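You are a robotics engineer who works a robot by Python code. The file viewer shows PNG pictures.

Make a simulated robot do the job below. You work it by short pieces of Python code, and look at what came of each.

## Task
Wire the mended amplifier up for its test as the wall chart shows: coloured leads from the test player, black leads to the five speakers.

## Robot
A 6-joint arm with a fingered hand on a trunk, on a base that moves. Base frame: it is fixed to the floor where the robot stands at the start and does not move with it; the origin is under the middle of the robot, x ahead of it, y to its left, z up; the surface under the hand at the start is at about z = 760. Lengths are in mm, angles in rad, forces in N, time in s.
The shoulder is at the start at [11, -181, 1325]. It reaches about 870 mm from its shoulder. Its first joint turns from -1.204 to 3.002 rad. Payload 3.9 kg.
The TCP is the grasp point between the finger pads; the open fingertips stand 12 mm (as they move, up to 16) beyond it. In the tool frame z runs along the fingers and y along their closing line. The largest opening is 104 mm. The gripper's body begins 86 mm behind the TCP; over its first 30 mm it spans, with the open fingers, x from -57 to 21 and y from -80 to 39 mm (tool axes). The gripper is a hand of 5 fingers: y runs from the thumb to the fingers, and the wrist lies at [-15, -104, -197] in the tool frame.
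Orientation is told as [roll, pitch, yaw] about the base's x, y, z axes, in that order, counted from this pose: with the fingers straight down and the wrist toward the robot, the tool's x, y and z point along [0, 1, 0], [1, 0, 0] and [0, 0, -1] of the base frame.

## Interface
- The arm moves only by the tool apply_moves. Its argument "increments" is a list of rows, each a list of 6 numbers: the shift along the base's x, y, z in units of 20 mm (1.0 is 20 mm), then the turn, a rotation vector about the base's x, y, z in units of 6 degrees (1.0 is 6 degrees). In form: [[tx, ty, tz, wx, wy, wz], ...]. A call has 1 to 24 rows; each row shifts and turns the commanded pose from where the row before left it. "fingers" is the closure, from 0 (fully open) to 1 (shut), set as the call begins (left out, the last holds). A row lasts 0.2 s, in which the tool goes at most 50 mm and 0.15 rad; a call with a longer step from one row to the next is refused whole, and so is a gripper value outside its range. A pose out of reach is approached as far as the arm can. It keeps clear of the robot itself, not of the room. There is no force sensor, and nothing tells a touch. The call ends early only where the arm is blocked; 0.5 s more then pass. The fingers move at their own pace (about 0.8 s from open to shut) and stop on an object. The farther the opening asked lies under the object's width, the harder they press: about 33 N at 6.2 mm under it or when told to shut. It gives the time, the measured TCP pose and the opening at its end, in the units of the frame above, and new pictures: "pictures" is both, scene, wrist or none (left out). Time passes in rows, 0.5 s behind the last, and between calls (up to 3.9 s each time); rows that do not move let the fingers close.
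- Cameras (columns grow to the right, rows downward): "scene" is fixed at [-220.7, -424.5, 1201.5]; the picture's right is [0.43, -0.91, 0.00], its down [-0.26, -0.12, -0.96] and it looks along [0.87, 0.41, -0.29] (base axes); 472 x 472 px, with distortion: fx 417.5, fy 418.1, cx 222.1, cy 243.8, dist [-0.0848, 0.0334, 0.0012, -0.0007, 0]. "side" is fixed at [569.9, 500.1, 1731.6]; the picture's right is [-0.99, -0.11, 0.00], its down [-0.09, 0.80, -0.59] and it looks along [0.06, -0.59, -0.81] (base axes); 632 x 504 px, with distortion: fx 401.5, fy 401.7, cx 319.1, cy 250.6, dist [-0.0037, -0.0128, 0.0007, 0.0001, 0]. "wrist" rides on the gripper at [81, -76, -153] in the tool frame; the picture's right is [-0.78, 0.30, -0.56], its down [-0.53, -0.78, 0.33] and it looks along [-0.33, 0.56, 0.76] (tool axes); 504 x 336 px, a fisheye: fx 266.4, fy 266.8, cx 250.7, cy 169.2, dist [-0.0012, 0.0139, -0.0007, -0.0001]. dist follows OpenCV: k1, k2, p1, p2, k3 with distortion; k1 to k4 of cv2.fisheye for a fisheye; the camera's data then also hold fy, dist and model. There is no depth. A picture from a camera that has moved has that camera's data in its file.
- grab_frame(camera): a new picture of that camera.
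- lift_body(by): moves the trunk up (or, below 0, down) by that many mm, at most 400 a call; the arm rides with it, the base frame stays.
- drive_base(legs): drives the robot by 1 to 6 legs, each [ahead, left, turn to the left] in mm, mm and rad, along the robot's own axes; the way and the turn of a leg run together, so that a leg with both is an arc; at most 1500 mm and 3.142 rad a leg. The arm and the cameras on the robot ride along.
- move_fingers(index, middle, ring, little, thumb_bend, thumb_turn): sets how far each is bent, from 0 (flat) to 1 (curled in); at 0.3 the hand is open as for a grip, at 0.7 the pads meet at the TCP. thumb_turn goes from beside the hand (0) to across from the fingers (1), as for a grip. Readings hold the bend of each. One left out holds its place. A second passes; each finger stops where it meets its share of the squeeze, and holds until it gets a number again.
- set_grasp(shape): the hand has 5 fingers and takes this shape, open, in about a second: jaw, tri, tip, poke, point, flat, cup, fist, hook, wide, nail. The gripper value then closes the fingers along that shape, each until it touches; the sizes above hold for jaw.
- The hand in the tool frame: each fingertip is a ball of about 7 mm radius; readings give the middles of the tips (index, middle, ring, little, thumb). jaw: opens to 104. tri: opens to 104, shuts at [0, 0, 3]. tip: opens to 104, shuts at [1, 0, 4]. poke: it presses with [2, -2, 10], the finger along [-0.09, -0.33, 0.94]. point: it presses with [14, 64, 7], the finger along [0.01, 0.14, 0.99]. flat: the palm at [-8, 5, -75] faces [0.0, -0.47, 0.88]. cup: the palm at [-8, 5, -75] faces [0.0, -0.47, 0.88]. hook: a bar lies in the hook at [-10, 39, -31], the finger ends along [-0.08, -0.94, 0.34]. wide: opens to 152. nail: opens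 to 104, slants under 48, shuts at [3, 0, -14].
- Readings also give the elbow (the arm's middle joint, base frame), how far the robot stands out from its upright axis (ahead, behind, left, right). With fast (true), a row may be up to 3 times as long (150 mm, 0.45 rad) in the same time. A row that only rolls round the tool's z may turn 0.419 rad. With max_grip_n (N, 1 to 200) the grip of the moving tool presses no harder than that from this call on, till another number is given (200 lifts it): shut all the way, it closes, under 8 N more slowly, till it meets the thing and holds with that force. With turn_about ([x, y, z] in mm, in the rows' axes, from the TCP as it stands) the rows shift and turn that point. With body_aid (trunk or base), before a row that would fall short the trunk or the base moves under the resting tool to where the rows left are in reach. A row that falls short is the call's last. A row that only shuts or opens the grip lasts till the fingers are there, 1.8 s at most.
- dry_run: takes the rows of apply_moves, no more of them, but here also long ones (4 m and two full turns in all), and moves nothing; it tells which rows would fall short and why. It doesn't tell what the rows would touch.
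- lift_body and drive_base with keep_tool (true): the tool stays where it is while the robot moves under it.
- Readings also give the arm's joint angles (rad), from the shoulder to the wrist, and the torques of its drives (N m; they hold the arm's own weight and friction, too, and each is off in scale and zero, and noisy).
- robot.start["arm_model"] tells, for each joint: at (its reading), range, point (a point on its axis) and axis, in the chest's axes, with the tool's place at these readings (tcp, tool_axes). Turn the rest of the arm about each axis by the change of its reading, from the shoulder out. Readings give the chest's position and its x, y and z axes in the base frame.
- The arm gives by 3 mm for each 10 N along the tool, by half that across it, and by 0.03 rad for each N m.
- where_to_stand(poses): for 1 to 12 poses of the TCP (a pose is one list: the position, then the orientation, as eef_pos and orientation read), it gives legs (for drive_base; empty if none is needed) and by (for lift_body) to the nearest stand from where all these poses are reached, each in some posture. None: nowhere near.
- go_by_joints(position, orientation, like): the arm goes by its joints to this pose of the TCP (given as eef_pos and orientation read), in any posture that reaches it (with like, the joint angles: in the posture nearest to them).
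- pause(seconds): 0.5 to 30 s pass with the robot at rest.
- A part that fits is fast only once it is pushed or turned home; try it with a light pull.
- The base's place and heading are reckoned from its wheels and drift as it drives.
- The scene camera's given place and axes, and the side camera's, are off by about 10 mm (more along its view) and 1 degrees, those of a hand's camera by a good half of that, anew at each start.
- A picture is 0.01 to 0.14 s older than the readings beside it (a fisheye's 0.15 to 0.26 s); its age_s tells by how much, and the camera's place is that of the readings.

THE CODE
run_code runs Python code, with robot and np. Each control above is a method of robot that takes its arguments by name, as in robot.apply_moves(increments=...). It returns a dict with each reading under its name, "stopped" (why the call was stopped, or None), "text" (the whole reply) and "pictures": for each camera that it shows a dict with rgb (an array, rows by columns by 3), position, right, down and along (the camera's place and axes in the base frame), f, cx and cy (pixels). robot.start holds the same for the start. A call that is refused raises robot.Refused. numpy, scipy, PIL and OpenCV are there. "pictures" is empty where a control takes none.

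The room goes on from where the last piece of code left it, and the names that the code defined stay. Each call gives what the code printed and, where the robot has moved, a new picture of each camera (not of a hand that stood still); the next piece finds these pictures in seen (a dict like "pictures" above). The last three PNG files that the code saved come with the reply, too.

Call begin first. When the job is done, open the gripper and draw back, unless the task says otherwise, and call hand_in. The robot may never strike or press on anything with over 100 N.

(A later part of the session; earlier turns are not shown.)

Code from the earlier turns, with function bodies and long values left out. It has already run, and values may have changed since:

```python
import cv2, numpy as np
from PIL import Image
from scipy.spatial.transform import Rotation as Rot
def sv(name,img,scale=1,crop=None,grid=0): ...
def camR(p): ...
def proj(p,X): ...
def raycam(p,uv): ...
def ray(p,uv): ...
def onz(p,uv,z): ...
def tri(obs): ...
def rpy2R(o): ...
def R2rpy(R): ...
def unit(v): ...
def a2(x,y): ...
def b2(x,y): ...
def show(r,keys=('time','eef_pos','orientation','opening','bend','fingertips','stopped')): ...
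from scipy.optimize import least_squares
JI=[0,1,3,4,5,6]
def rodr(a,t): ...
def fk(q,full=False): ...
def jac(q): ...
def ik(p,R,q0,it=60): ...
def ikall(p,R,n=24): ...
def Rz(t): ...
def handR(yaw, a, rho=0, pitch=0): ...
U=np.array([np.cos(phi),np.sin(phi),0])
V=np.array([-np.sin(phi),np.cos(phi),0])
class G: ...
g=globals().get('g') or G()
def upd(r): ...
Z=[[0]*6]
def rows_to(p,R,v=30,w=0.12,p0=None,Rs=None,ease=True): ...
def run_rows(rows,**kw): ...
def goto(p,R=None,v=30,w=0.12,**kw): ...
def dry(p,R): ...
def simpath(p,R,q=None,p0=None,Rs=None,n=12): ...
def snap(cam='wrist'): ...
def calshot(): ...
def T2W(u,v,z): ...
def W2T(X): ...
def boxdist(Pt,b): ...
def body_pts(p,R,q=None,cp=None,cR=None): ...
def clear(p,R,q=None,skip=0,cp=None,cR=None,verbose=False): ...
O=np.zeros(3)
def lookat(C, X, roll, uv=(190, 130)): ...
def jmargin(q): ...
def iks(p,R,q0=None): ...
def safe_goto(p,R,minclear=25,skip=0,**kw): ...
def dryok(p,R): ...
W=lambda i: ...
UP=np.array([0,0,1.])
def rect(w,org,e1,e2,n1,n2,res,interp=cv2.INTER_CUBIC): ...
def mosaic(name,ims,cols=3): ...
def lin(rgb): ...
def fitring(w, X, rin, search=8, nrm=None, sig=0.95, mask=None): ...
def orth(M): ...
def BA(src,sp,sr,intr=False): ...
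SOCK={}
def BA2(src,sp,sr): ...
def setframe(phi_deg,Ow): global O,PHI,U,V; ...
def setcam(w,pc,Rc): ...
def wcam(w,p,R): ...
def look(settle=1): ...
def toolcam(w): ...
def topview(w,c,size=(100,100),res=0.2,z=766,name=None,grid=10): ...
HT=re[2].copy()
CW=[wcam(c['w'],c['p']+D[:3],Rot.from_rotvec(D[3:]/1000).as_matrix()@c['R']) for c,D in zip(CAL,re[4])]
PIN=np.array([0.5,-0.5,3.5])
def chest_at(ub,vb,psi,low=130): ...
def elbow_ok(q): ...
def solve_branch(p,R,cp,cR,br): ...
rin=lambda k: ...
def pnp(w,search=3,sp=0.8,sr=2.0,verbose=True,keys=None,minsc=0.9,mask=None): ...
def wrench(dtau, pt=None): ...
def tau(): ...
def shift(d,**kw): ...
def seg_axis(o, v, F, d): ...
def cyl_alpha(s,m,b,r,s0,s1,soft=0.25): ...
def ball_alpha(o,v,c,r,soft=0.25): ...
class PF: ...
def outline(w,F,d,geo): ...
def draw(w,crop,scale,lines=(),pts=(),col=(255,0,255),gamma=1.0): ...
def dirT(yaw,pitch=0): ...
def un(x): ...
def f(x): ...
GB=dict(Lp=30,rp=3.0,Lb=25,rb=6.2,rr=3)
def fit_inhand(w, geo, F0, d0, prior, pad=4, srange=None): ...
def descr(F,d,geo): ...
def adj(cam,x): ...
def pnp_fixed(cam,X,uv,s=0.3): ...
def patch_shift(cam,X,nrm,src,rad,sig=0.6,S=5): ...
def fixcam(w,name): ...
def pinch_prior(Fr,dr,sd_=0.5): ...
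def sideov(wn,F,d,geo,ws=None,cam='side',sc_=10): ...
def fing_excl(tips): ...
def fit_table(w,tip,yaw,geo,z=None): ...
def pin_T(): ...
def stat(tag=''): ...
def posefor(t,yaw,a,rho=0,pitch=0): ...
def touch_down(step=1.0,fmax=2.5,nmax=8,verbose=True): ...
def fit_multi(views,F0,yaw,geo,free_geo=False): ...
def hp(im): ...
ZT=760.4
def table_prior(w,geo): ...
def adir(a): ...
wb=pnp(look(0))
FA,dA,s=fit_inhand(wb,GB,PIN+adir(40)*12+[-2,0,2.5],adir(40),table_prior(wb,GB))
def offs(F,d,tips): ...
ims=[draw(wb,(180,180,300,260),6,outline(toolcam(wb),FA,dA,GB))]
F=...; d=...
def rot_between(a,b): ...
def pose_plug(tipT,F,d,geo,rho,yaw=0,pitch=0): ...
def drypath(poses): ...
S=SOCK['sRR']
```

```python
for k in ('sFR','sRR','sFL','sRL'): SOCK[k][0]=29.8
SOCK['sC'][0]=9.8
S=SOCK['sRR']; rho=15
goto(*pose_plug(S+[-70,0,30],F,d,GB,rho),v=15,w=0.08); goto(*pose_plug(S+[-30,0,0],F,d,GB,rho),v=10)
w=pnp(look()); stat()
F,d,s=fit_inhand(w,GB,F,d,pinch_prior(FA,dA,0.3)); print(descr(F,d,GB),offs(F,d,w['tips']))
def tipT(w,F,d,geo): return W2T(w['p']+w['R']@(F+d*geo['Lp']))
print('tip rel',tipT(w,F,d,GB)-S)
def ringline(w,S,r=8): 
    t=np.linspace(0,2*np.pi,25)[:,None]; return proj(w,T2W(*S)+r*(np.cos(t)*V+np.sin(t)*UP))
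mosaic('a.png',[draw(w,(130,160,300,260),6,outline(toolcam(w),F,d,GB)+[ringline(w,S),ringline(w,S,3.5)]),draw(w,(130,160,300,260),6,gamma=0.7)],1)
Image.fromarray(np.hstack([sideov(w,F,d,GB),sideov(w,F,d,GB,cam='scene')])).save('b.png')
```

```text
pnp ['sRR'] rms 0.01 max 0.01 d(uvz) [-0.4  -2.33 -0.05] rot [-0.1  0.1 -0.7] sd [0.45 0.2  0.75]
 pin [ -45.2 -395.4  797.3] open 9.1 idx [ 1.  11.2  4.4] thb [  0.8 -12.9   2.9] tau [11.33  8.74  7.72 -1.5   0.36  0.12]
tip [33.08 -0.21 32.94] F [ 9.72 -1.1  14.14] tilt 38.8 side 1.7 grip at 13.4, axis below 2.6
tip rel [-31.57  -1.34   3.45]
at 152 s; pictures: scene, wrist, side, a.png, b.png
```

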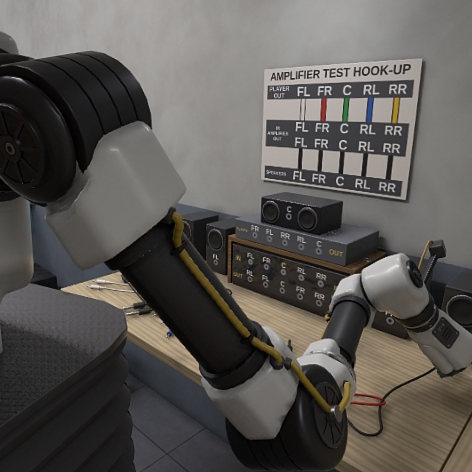

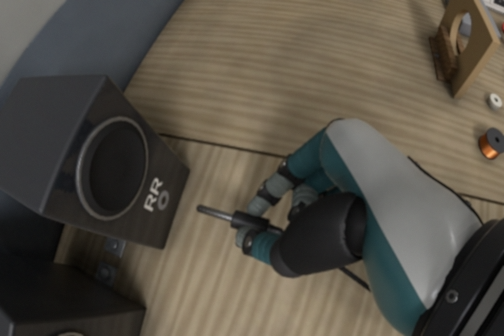

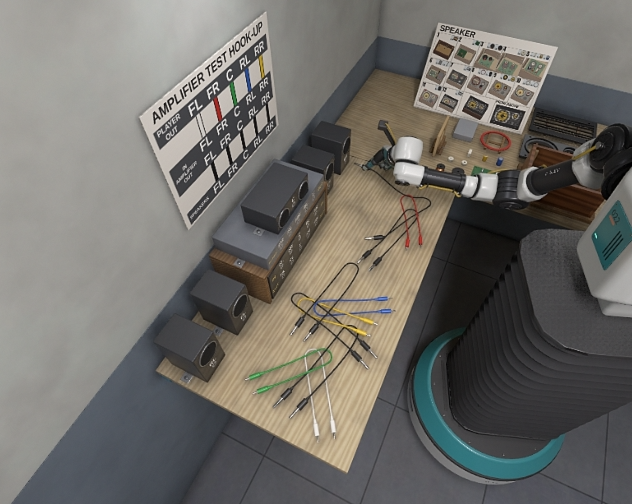

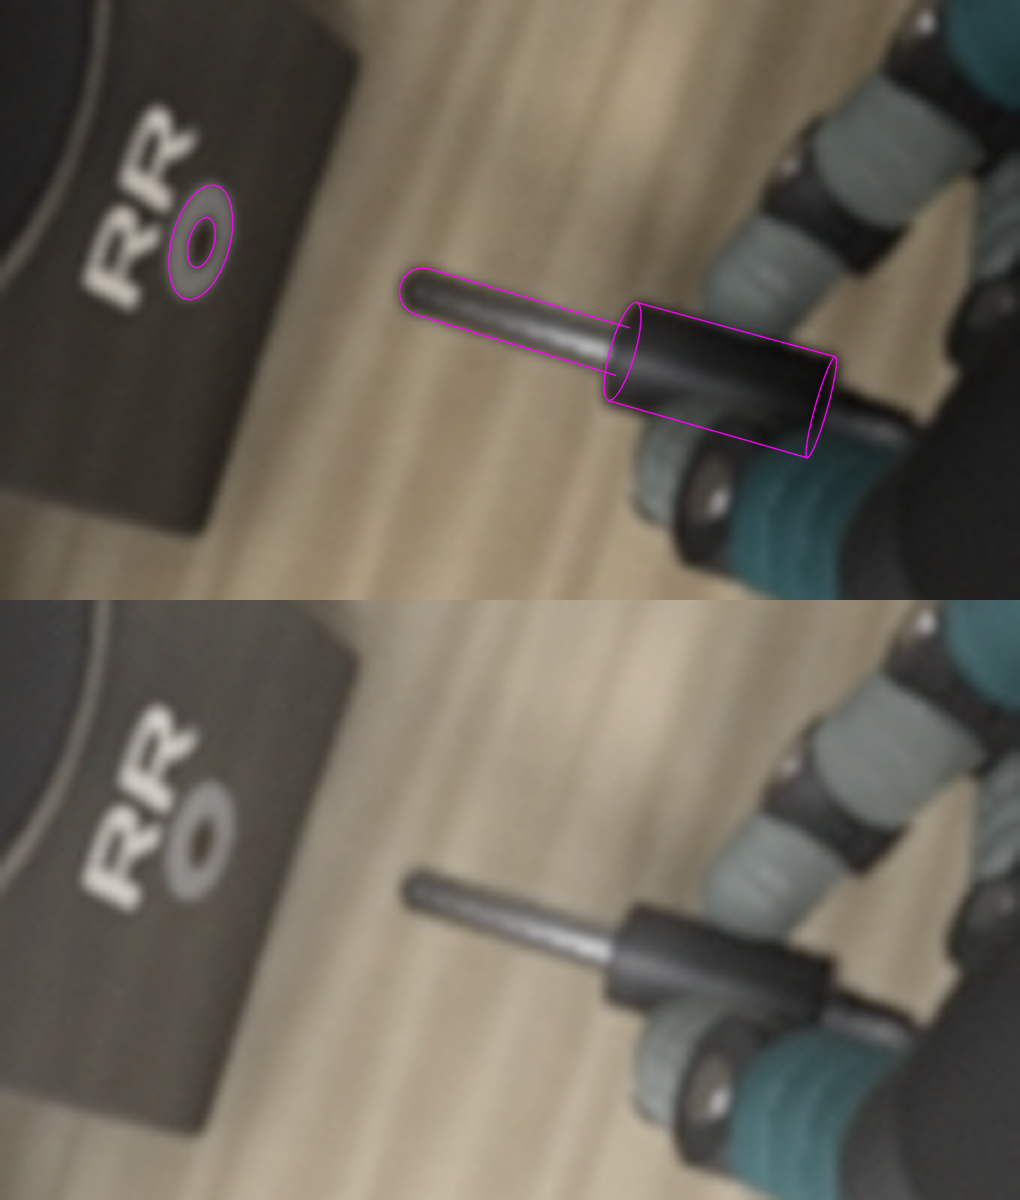

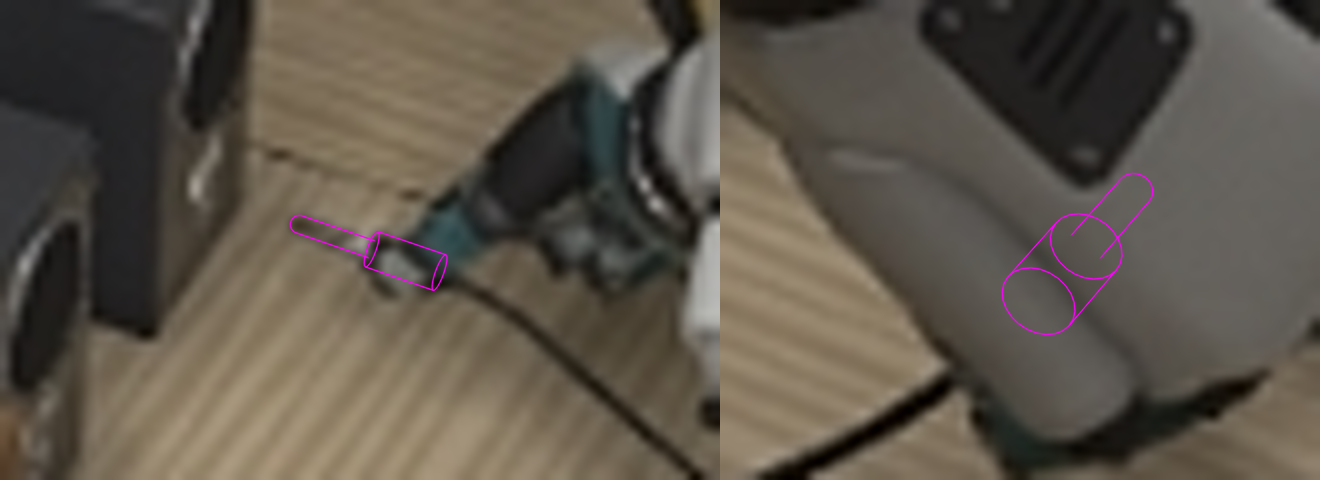

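```python
def meas(S,geo,fit=True,verbose=True,**kw):
    w=pnp(look(),verbose=verbose,**kw); 
    if fit: g.F,g.d,s=fit_inhand(w,geo,g.F,g.d,pinch_prior(g.FA,g.dA,0.3))
    rel=tipT(w,g.F,g.d,geo)-S; dw=w['R']@g.d; ang=np.degrees([np.arcsin(dw@V),np.arcsin(dw@UP)])
    if verbose: print('  ',descr(g.F,g.d,geo),'| rel',rel,'yaw,pitch',ang.round(1))
    g.wm=w; return w,rel,ang
g.F,g.d,g.FA,g.dA=F,d,FA,dA
rel=tipT(w,F,d,GB)-S
shift(np.array([-16,0,0])-rel,n=2)
w,rel,ang=meas(S,GB)
shift(np.array([-14,0,0])-rel); w,rel,ang=meas(S,GB)
shift(np.array([-4,0,0])-rel,n=2); w,rel,ang=meas(S,GB,fit=False)
def view(w,S,geo,ov=True,crop=(160,170,290,255),sc_=5,gamma=0.75):
    return draw(w,crop,sc_,(outline(toolcam(w),g.F,g.d,geo)+[ringline(w,S)]) if ov else [],gamma=gamma)
ims=[view(w,S,GB),view(w,S,GB,False)]; t0=tau()
for k in range(4):
    shift((2,0,0)); w=look(); print('F',wrench(tau()-t0).round(1),end=' '); stat(); ims.append(view(w,S,GB,False))
mosaic('a.png',ims,2)
```

```text
pnp ['sRR'] rms 0.01 max 0.01 d(uvz) [-0.75 -1.57 -0.11] rot [-0.   0.1 -0.5] sd [0.39 0.18 0.75]
   tip [32.83 -0.88 32.97] F [ 9.54 -1.27 14.07] tilt 39.0 side 0.8 | rel [-15.37   0.61  -1.01] yaw,pitch [-0.6  0.5]
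pnp ['sRR'] rms 0.01 max 0.01 d(uvz) [-1.12 -1.88 -0.16] rot [-0.   0.1 -0.5] sd [0.39 0.18 0.77]
   tip [32.63 -0.68 33.22] F [ 9.47 -1.24 14.16] tilt 39.5 side 1.1 | rel [-14.88   0.18   0.57] yaw,pitch [-0.9  0. ]
pnp: no rings
   tip [32.63 -0.68 33.22] F [ 9.47 -1.24 14.16] tilt 39.5 side 1.1 | rel [-2.78  1.98 -0.66] yaw,pitch [-0.8  0. ]
F [-0.3  0.2  0.1]  pin [ -13.4 -394.9  792.4] open 9.6 idx [ 1.  11.2  4.4] thb [  0.8 -12.9   2.9] tau [12.87  8.69  7.76 -1.49  0.4   0.1 ]
F [-0.3 -0.1  0. ]  pin [ -12.7 -395.8  792.9] open 9.6 idx [ 1.  11.2  4.4] thb [  0.8 -12.9   2.9] tau [13.18  8.35  7.81 -1.49  0.44  0.1 ]
F [-0.7  0.6  0.1]  pin [ -10.4 -395.4  792.4] open 9.6 idx [ 1.  11.2  4.4] thb [  0.8 -12.9   2.9] tau [13.17  9.15  7.75 -1.52  0.41  0.12]
F [-0.2 -0.   0. ]  pin [  -8.4 -395.6  792.9] open 9.6 idx [ 1.  11.2  4.4] thb [  0.8 -12.9   2.9] tau [13.28  8.32  7.75 -1.5   0.39  0.12]
at 160 s; pictures: scene, wrist, side, a.png
```

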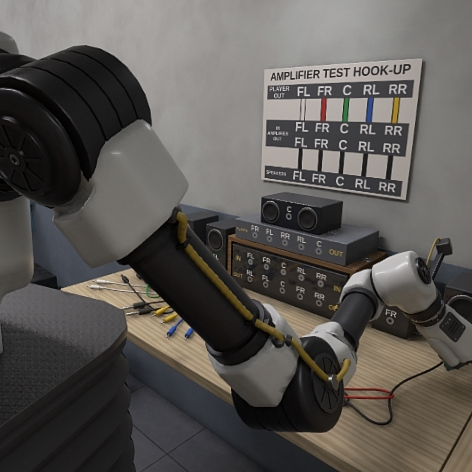

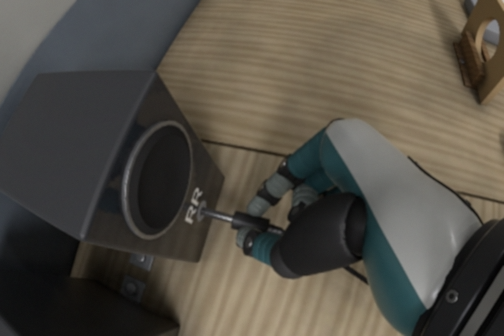

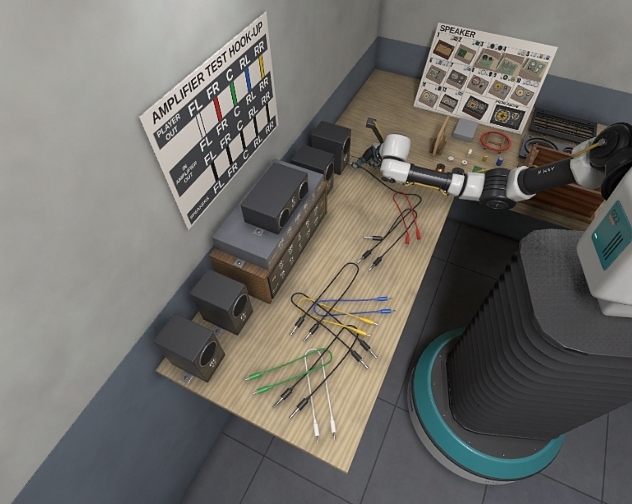

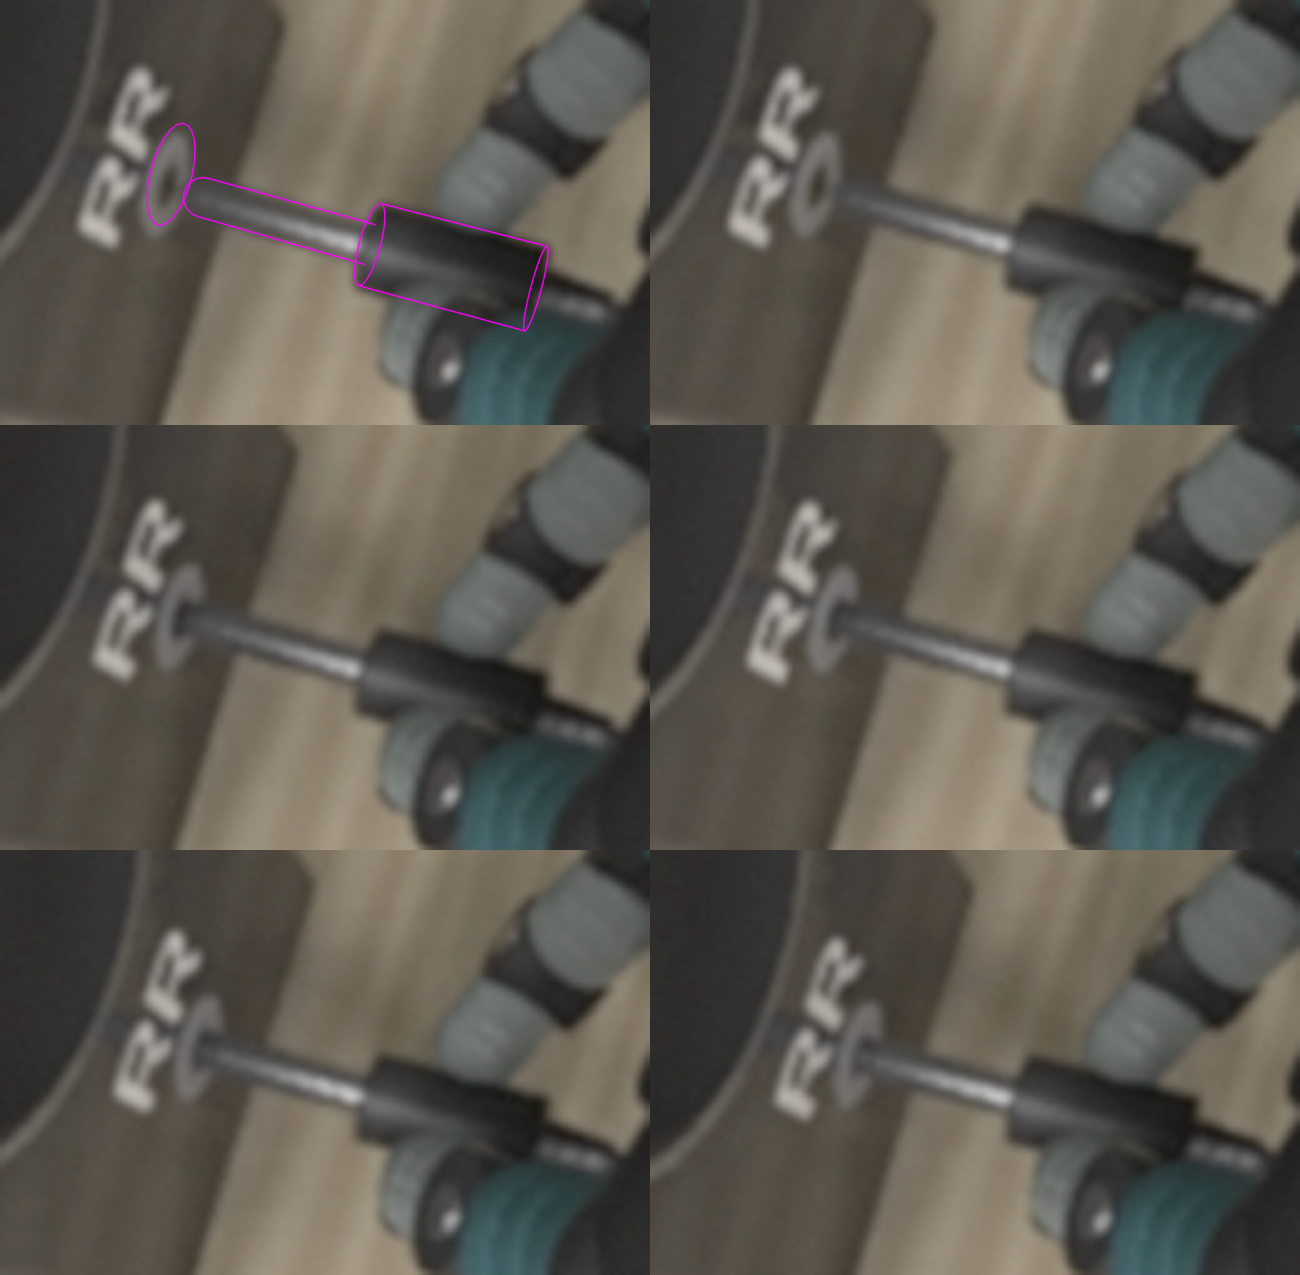

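```python
ims=[]
for k in range(9):
    shift((3,0,0)); w=look(); Fz=wrench(tau()-t0); print('F',Fz.round(1),end=' '); stat(); ims.append(view(w,S,GB,False,crop=(180,180,290,255),sc_=4))
    if Fz[0]<-5: break
mosaic('a.png',ims,3)
```

```text
F [-0.3  0.6  0.1]  pin [  -5.8 -395.7  792.1] open 9.6 idx [ 1.  11.2  4.4] thb [  0.8 -12.9   2.9] tau [13.16  9.07  7.68 -1.53  0.35  0.11]
F [-1.4 -0.4 -0.1]  pin [  -3.1 -396.6  793.8] open 10.1 idx [ 1.2 11.1  4.6] thb [  0.9 -11.4   1.6] tau [13.93  8.36  8.06 -1.47  0.64  0.14]
F [-5.2  0.1  0.7]  pin [  -2.2 -396.3  793.8] open 8.6 idx [ 1.2 11.1  4.6] thb [ -0.1 -11.1   2.8] tau [14.4   9.    8.3  -1.4   1.16  0.21]
at 164 s; pictures: scene, wrist, side, a.png
```

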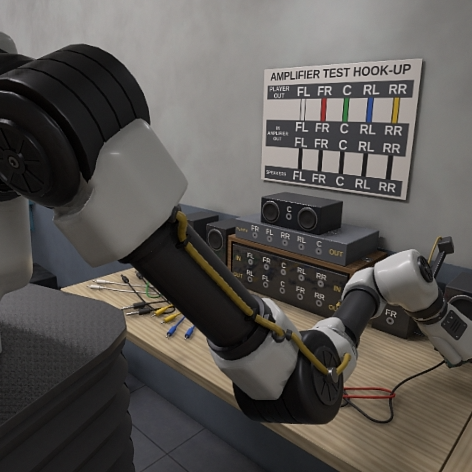

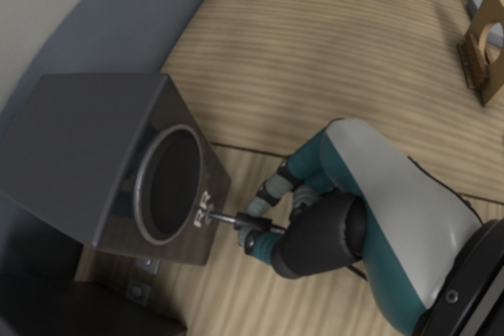

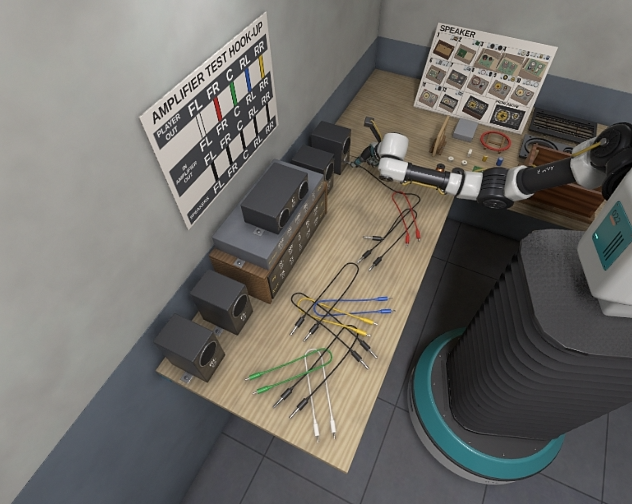

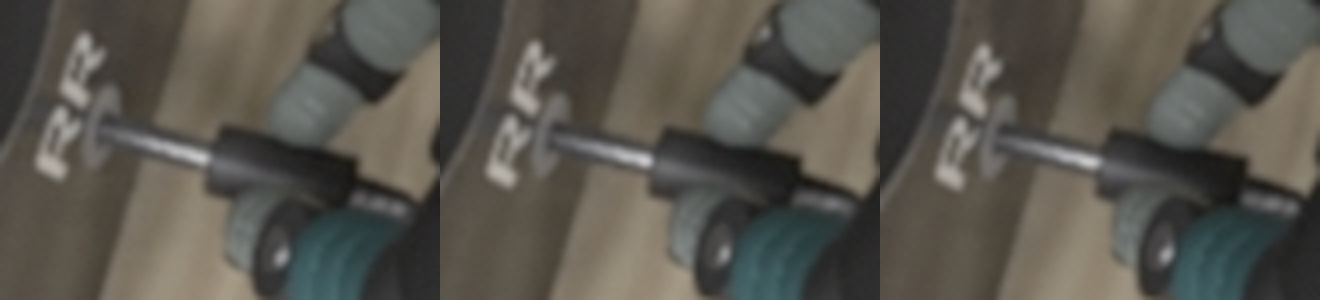

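```python
def plugmask(w,F,d,geo,grow=1.2):
    tc=toolcam(w); m=np.ones(w['rgb'].shape[:2],np.uint8)
    D=np.linalg.norm(F-HT)
    for s0,s1,r in ((0,geo['Lp']-geo['rp'],geo['rp']),(-geo['Lb'],-geo['rb']*0.6,geo['rb']+1)):
        a,b=proj(tc,[F+d*s0,F+d*s1]); cv2.line(m,tuple(int(x) for x in np.round(a*16)),tuple(int(x) for x in np.round(b*16)),0,int(round(2*(r/D*266+grow))),8,4)
    return m>0
g.F0,g.d0=g.F.copy(),g.d.copy()
geo2=dict(GB,Lp=20)
F,d,s=fit_inhand(w,GB,g.F,g.d,lambda F,d:np.r_[pinch_prior(FA,dA,0.3)(F,d),(d-g.d0)@unit(F-HT)/0.03],srange=(-26,12)); print(descr(F,d,GB))
w2=pnp(w,mask=plugmask(w,F,d,geo2),minsc=0.6)
dw=w2['R']@d; Fw=W2T(w2['p']+w2['R']@F)-S; print('front rel',Fw,'ang',np.degrees([np.arcsin(dw@V),np.arcsin(dw@UP)]))
ax=proj(w2,[T2W(*S),T2W(*(S+[-60,0,0]))])
Image.fromarray(draw(w2,(180,180,290,255),10,outline(toolcam(w2),F,d,GB)+[ringline(w2,S),ax],gamma=0.7)).save('a.png')
```

```text
tip [30.46 -2.88 32.24] F [ 7.43 -1.82 13.04] tilt 39.8 side -2.0
pnp ['sRR'] rms 0.01 max 0.01 d(uvz) [-0.7  -2.89  0.  ] rot [-0.   0.  -0.3] sd [0.29 0.14 0.79]
front rel [-21.29  -1.13  -0.67] ang [2.16 0.35]
at 164 s; pictures: a.png
```

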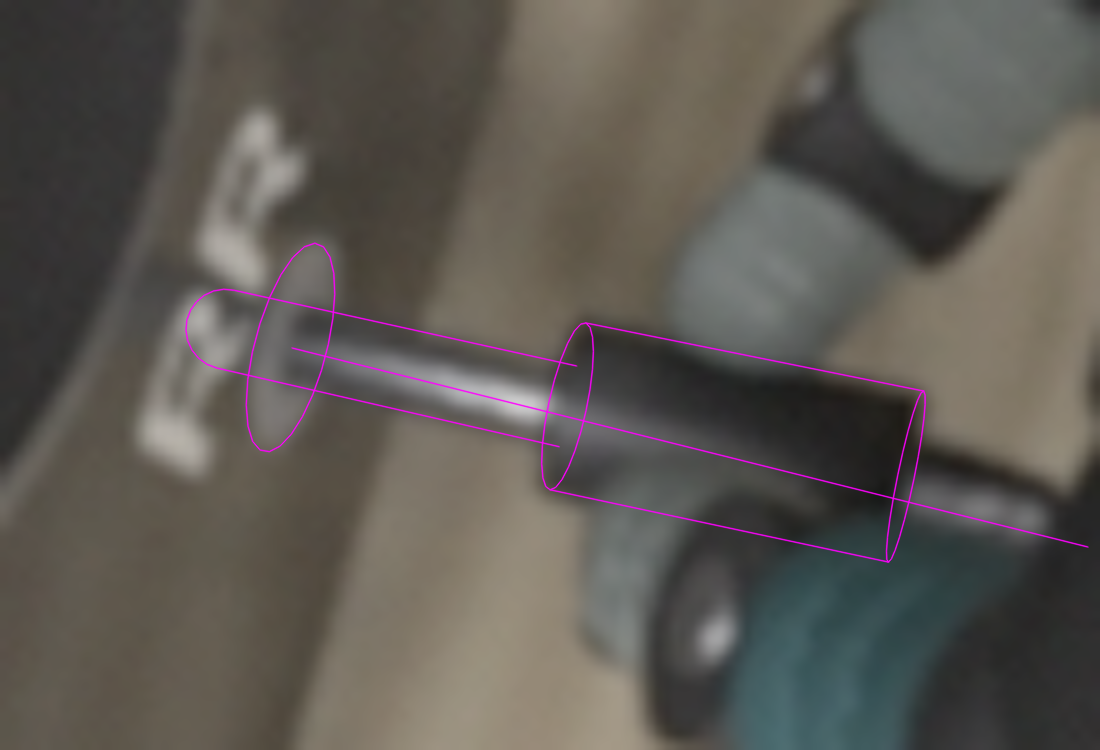

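```python
ims=[]
def step(dv,crop=(180,180,290,255)):
    shift(dv); w=look(); Fz=wrench(tau()-t0); print(dv,'F',Fz.round(1),end=' '); stat(); ims.append(view(w,S,GB,False,crop=crop,sc_=4)); return Fz
step((-2,1.6,0))
for k in range(5):
    Fz=step((2,0,0))
    if Fz[0]<-6: break
mosaic('a.png',ims,3)
```

```text
(-2, 1.6, 0) F [-3.1 -0.7  0.8]  pin [  -3.2 -395.8  793.9] open 8.5 idx [ 1.2 11.1  4.6] thb [  1.1 -12.3   2.7] tau [14.28  7.84  7.95 -1.34  0.85  0.16]
(2, 0, 0) F [-4.8 -0.9  1.2]  pin [  -1.4 -394.4  793. ] open 8.5 idx [ 1.2 11.1  4.6] thb [  1.1 -12.3   2.7] tau [14.8   8.08  8.19 -1.2   1.12  0.18]
(2, 0, 0) F [-7.1 -0.9  1.5]  pin [  -1.5 -395.3  793.6] open 8.5 idx [ 1.2 11.1  4.6] thb [  0.7 -11.1   2.4] tau [15.62  7.85  8.34 -1.25  1.5   0.21]
at 167 s; pictures: scene, wrist, side, a.png
```

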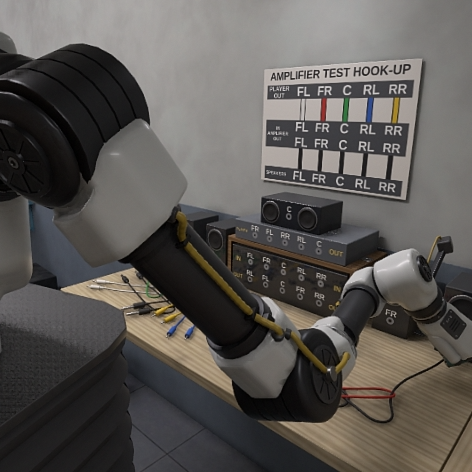

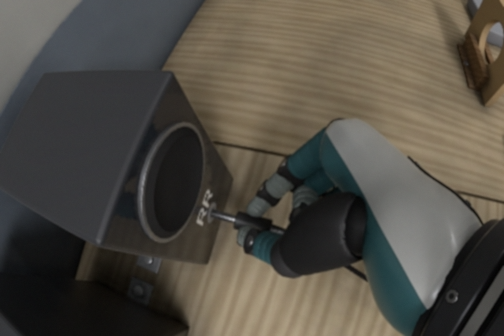

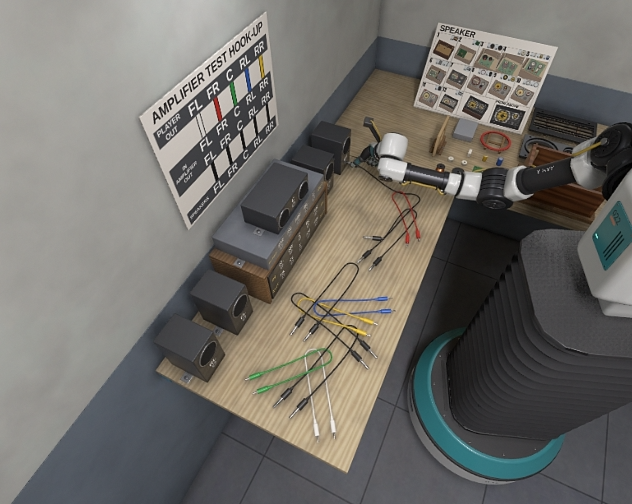

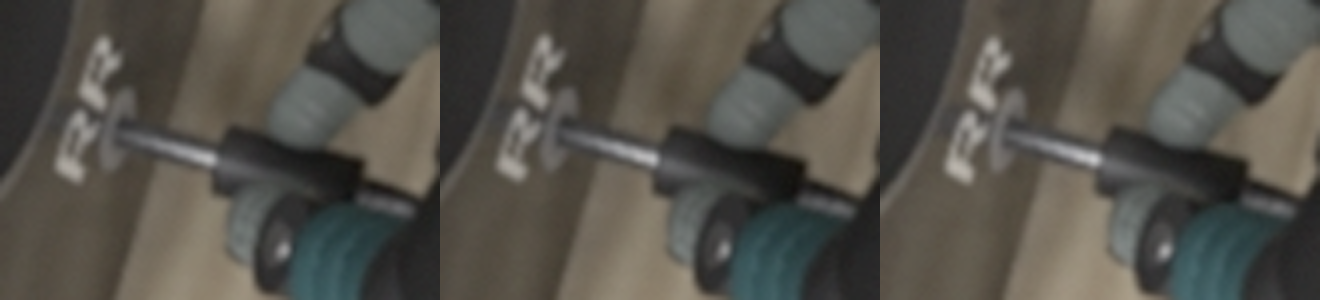

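```python
ims=[]
for k in range(9):
    Fz=step((2,0,0))
    if Fz[0]<-13: break
mosaic('a.png',ims,3)
```

```text
(2, 0, 0) F [-6.9 -1.3  1.1]  pin [   0.6 -394.7  795.6] open 8.5 idx [ 1.2 11.1  4.6] thb [  0.7 -11.1   2.4] tau [15.84  7.66  8.48 -1.27  1.53  0.21]
(2, 0, 0) F [-6.7 -1.1  1.8]  pin [   2.6 -395.   794.1] open 9.8 idx [ 1.2 11.1  4.6] thb [  0.7 -11.5   1.9] tau [15.53  7.33  8.08 -1.21  1.4   0.18]
(2, 0, 0) F [-6.1 -0.9  2. ]  pin [   5.4 -395.1  794.4] open 10.5 idx [ 1.2 11.1  4.6] thb [  2.  -12.3   2.2] tau [15.    7.71  8.03 -1.11  1.25  0.19]
(2, 0, 0) F [-8.  -0.9  2. ]  pin [   6.9 -394.3  794.8] open 10.4 idx [ 1.2 11.1  4.6] thb [  1.1 -11.1   2. ] tau [16.07  7.66  8.25 -1.18  1.57  0.24]
(2, 0, 0) F [-9.6 -1.2  2.2]  pin [   8.4 -394.7  794.6] open 10.4 idx [ 1.2 11.1  4.6] thb [  1.1 -11.1   2. ] tau [16.41  7.53  8.51 -1.13  1.87  0.26]
(2, 0, 0) F [-11.   -0.3   2.8]  pin [   8.4 -395.1  794.1] open 10.5 idx [ 1.2 11.1  4.6] thb [ -0.6 -11.8   2. ] tau [16.55  8.05  8.32 -1.15  1.94  0.29]
(2, 0, 0) F [-10.7  -1.    3.9]  pin [  11.9 -396.   796.3] open 10.4 idx [1.4 9.  2.7] thb [ -0.6 -11.8   2. ] tau [16.42  6.73  7.78 -1.02  1.83  0.24]
(2, 0, 0) F [-1.6 -4.   6.3]  pin [  19.  -396.9  798.2] open 7.7 idx [2.3 7.6 2.7] thb [ 4.4 -5.1  1.4] tau [11.86  3.88  6.04 -0.07  0.27 -0.12]
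(2, 0, 0) F [-1.8 -4.7  6.6]  pin [  20.4 -397.7  799.6] open 7.7 idx [2.3 7.6 2.7] thb [ 3.9 -4.1  0.5] tau [11.95  3.59  6.16  0.1   0.33 -0.12]
at 176 s; pictures: scene, wrist, side, a.png
```

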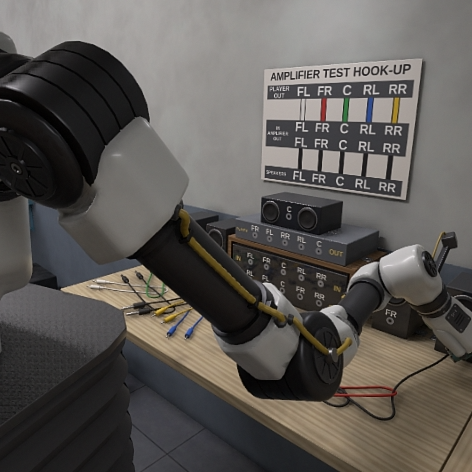

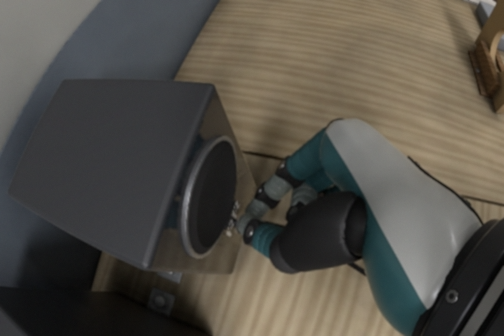

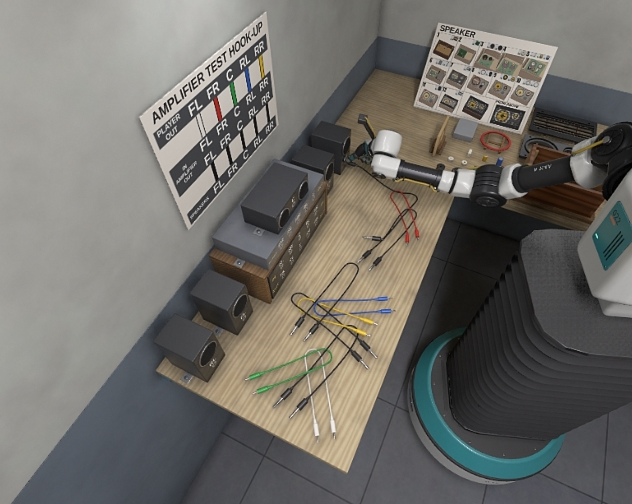

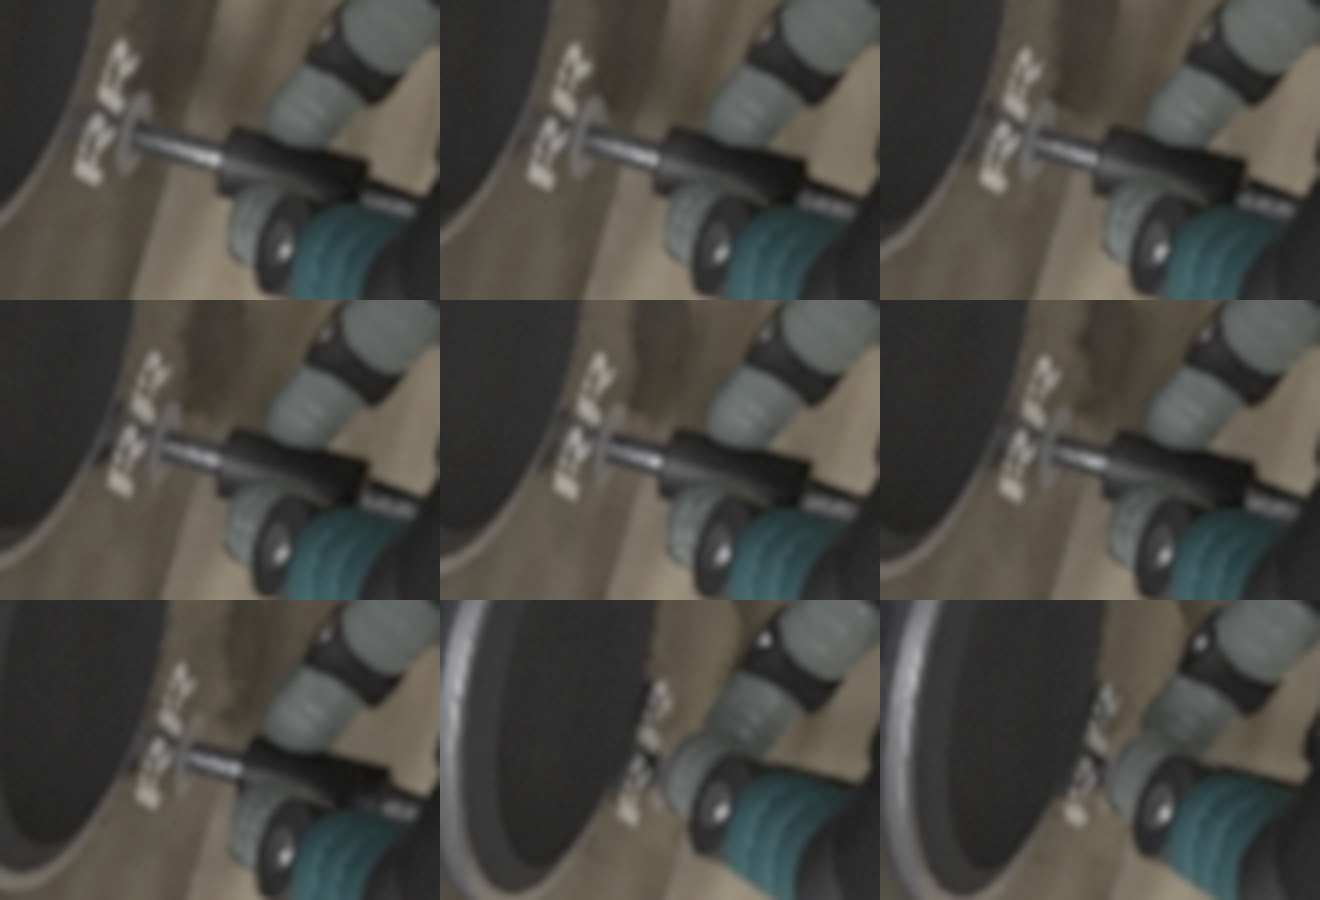

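```python
upd(robot.apply_moves(increments=Z*3,fingers=0.75)); stat()
shift((-10,0,14),n=2); shift((-35,8,10),n=3)
w=pnp(look(),minsc=0.5,mask=None); stat()
Image.fromarray(draw(w,(130,160,300,280),7,gamma=0.7)).save('a.png')
```

```text
pin [  20.5 -393.6  793. ] open 27.8 idx [-0.4 20.2  4.2] thb [  0.3 -20.1   2.6] tau [14.78  8.18  8.07 -1.43  0.36  0.11]
pnp ['sRR'] rms 0.01 max 0.01 d(uvz) [-1.42 -2.02 -0.11] rot [-0.2  0.3 -0.6] sd [0.36 0.2  0.78]
 pin [ -24.8 -386.1  818.3] open 27.8 idx [-0.4 20.2  4.2] thb [  0.3 -20.1   2.6] tau [12.5   8.61  7.64 -1.43  0.36  0.09]
at 179 s; pictures: scene, wrist, side, a.png
```

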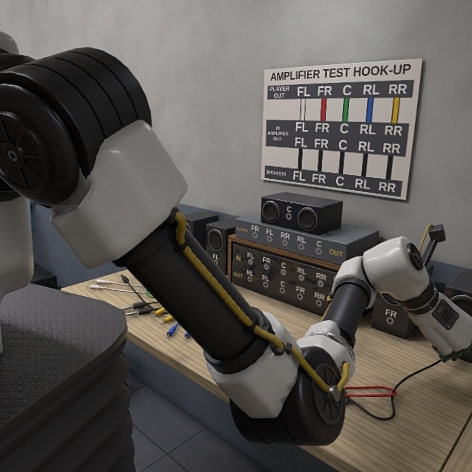

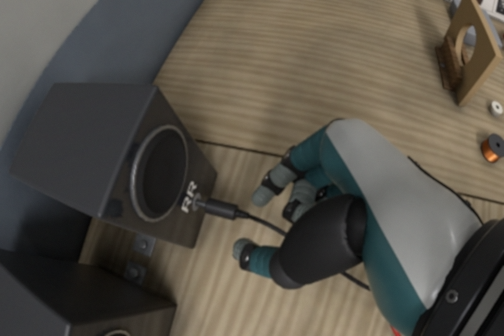

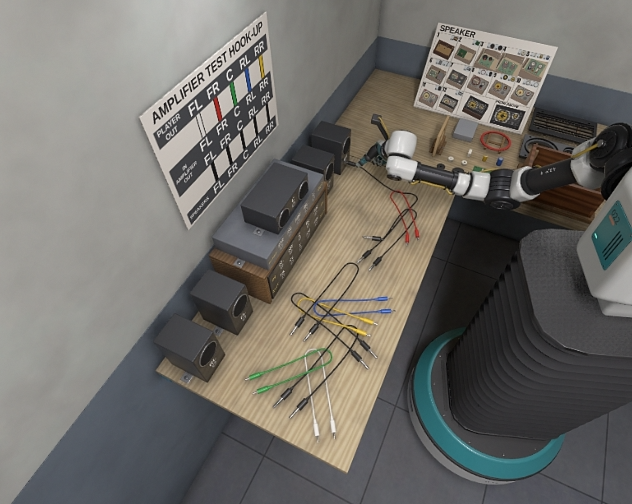

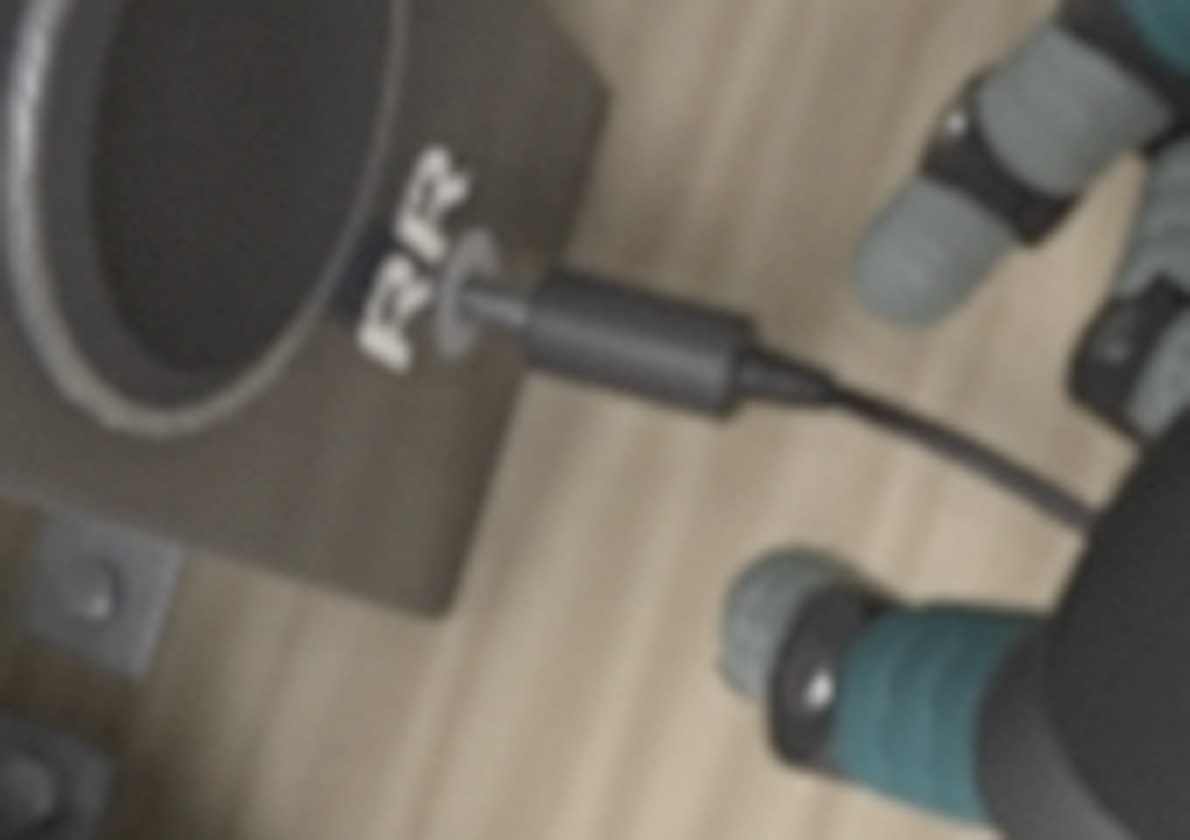

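```python
def fit_seated(w,S,geo,g0):
    ex=[(w['p']+w['R']@np.array(c,float),r) for c,r in fing_excl(w['tips'])]
    def un(x): return T2W(*(S+[-g0+x[0],x[1],0])),dirT(x[2])
    best=None
    for st_ in (-4,0,4):
        x=np.array([st_,0,0.]); pf=PF(w,*un(x),geo,pad=4,excl=ex,srange=(-geo['Lb']-8,-geo['Lb']+14))
        s=least_squares(lambda x:np.r_[pf.res(*un(x-20),geo),(x[1:]-20)/0.5],x+20,diff_step=5e-3,loss='soft_l1',f_scale=2)
        c=s.cost/len(s.fun)
        if best is None or c<best[0]: best=(c,s.x-20)
    x=best[1]; return g0-x[0],x[1],x[2]
print(fit_seated(w,S,GB,9))
bias=W2T(w['p'])-W2T(g.p); print('bias',bias)
gap=9
tgt=S+[-gap-25-8,0,0]
def at(t,a,rho,bias): return posefor(np.array(t)-bias,0,a,rho)
upd(robot.apply_moves(increments=Z*2,fingers=0.8))
goto(*at(tgt+[-2,0,20],45,15,bias),v=8); goto(*at(tgt+[-2,0,0],45,15,bias),v=6)
w=pnp(look(),minsc=0.5); e=W2T(w['p']+w['R']@PIN); print(e-tgt); stat()
ims=[draw(w,(160,170,300,270),5,gamma=0.7)]
shift(tgt-e); 
upd(robot.apply_moves(increments=Z*4,fingers=1.0,max_grip_n=10)); stat()
w=look(); ims.append(draw(w,(160,170,300,270),5,gamma=0.7)); mosaic('a.png',ims,2)
```

```text
(np.float64(10.568433651254452), np.float64(0.031702385995391325), np.float64(-0.6998823471372582))
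bias [-1.42 -2.02 -0.11]
pnp ['sRR'] rms 0.01 max 0.01 d(uvz) [-0.73 -1.37 -0.11] rot [-0.   0.  -0.3] sd [0.39 0.16 0.75]
[-0.98 -0.42  0.84]
 pin [ -12.5 -395.   793. ] open 21.8 idx [-0.1 17.1  3.9] thb [ -0.7 -18.3   2.5] tau [12.37  8.99  7.88 -1.46  0.38  0.09]
 pin [ -11.6 -395.6  791.6] open 1.7 idx [2.2 4.3 2.4] thb [ 0.5 -6.4  2. ] tau [14.48  8.8   8.34 -1.58  1.07  0.16]
at 187 s; pictures: scene, wrist, side, a.png
```

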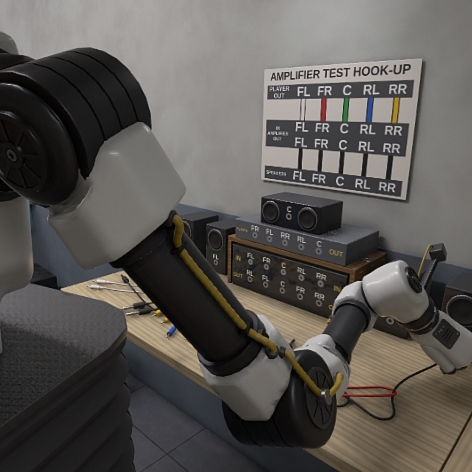

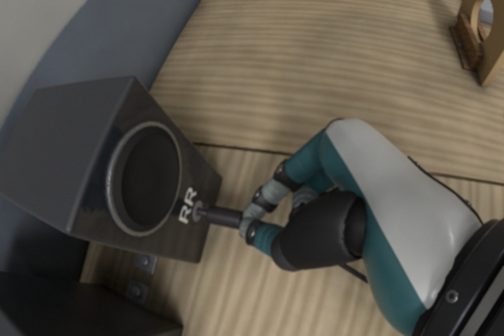

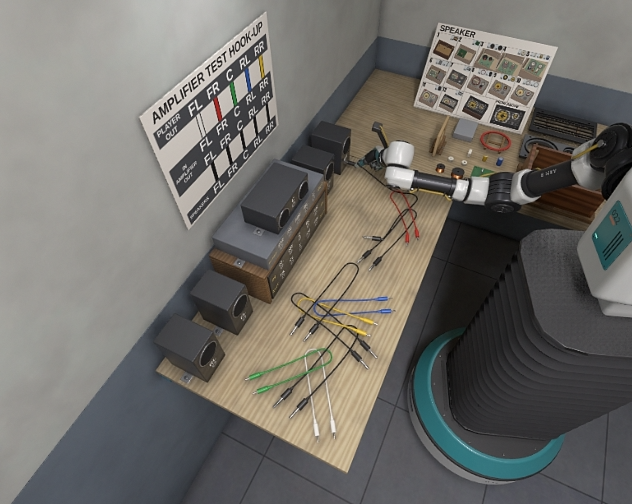

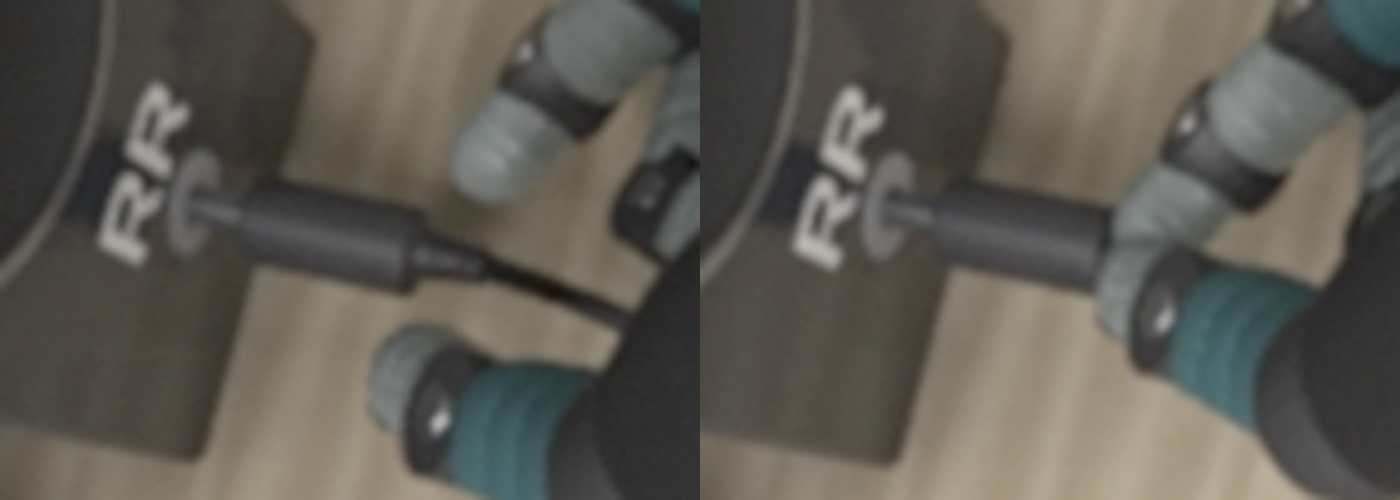

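```python
t0=np.array([12.9,8.7,0,7.88,-1.46,0.38,0.09]); ims=[]
ref=np.array([0,-395.0,791.5])
for k in range(12):
    e=ref-pin_T(); Fz=step((2,round(float(np.clip(e[1]*0.6,-1,1)),1),round(float(np.clip(e[2]*0.6,-1,1)),1)),crop=(170,175,280,250))
    if Fz[0]<-19: break
mosaic('a.png',ims,3)
```

```text
(2, 0.6, 0.1) F [-5.6 -2.2 -1.2]  pin [ -11.8 -395.8  791.3] open 1.3 idx [3.5 2.8 3.3] thb [ 1.2 -5.3  1.6] tau [15.4   8.37  9.58 -1.51  1.7   0.17]
(2, 0.5, 0.1) F [-9.6 -2.3 -0.8]  pin [ -11.5 -393.9  790.7] open 1.3 idx [3.5 2.8 3.3] thb [ 1.2 -5.3  1.6] tau [16.65  8.5  10.02 -1.5   2.32  0.25]
(2, -0.7, 0.5) F [-11.6  -1.7  -0.8]  pin [ -10.9 -395.2  790.7] open 1.3 idx [3.5 2.8 3.3] thb [ 1.2 -5.3  1.6] tau [17.68  8.98 10.12 -1.58  2.56  0.26]
(2, 0.1, 0.5) F [-7.9 -2.4 -1. ]  pin [  -6.3 -395.5  791.8] open 1.3 idx [3.5 2.8 3.3] thb [ 1.2 -5.3  1.6] tau [16.88  8.04  9.78 -1.52  2.05  0.21]
(2, 0.3, -0.2) F [-8.7 -2.1 -0.7]  pin [  -4.6 -395.   792. ] open 1.3 idx [3.5 2.8 3.3] thb [ 1.2 -5.3  1.6] tau [17.17  8.08  9.67 -1.54  2.11  0.22]
(2, 0.0, -0.3) F [-8.7 -2.  -0.7]  pin [  -3.5 -394.6  791.8] open 1.3 idx [3.5 2.8 3.3] thb [ 1.2 -5.3  1.6] tau [17.01  8.37  9.71 -1.51  2.1   0.19]
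(2, -0.2, -0.2) F [-9.  -2.1 -0.5]  pin [  -0.9 -395.9  791.1] open 1.3 idx [3.5 2.8 3.3] thb [ 1.2 -5.3  1.6] tau [16.94  8.09  9.68 -1.5   2.13  0.23]
(2, 0.5, 0.2) F [-12.1  -2.3  -0.7]  pin [  -0.7 -395.8  790.9] open 1.5 idx [3.5 2.8 3.3] thb [ 1.2 -5.3  1.6] tau [17.94  8.75 10.46 -1.43  2.69  0.29]
(2, 0.5, 0.3) F [-15.3  -2.1  -1.5]  pin [  -0.5 -396.   791. ] open 1.5 idx [3.5 2.8 3.3] thb [ 1.2 -5.3  1.6] tau [19.72  9.17 11.12 -1.65  3.27  0.37]
(2, 0.6, 0.3) F [-21.6  -1.    0.2]  pin [   0.  -394.4  791.7] open 1.5 idx [3.5 2.8 3.3] thb [ 1.2 -5.3  1.6] tau [21.65  9.78 11.04 -1.63  3.98  0.39]
at 195 s; pictures: scene, wrist, side, a.png
```

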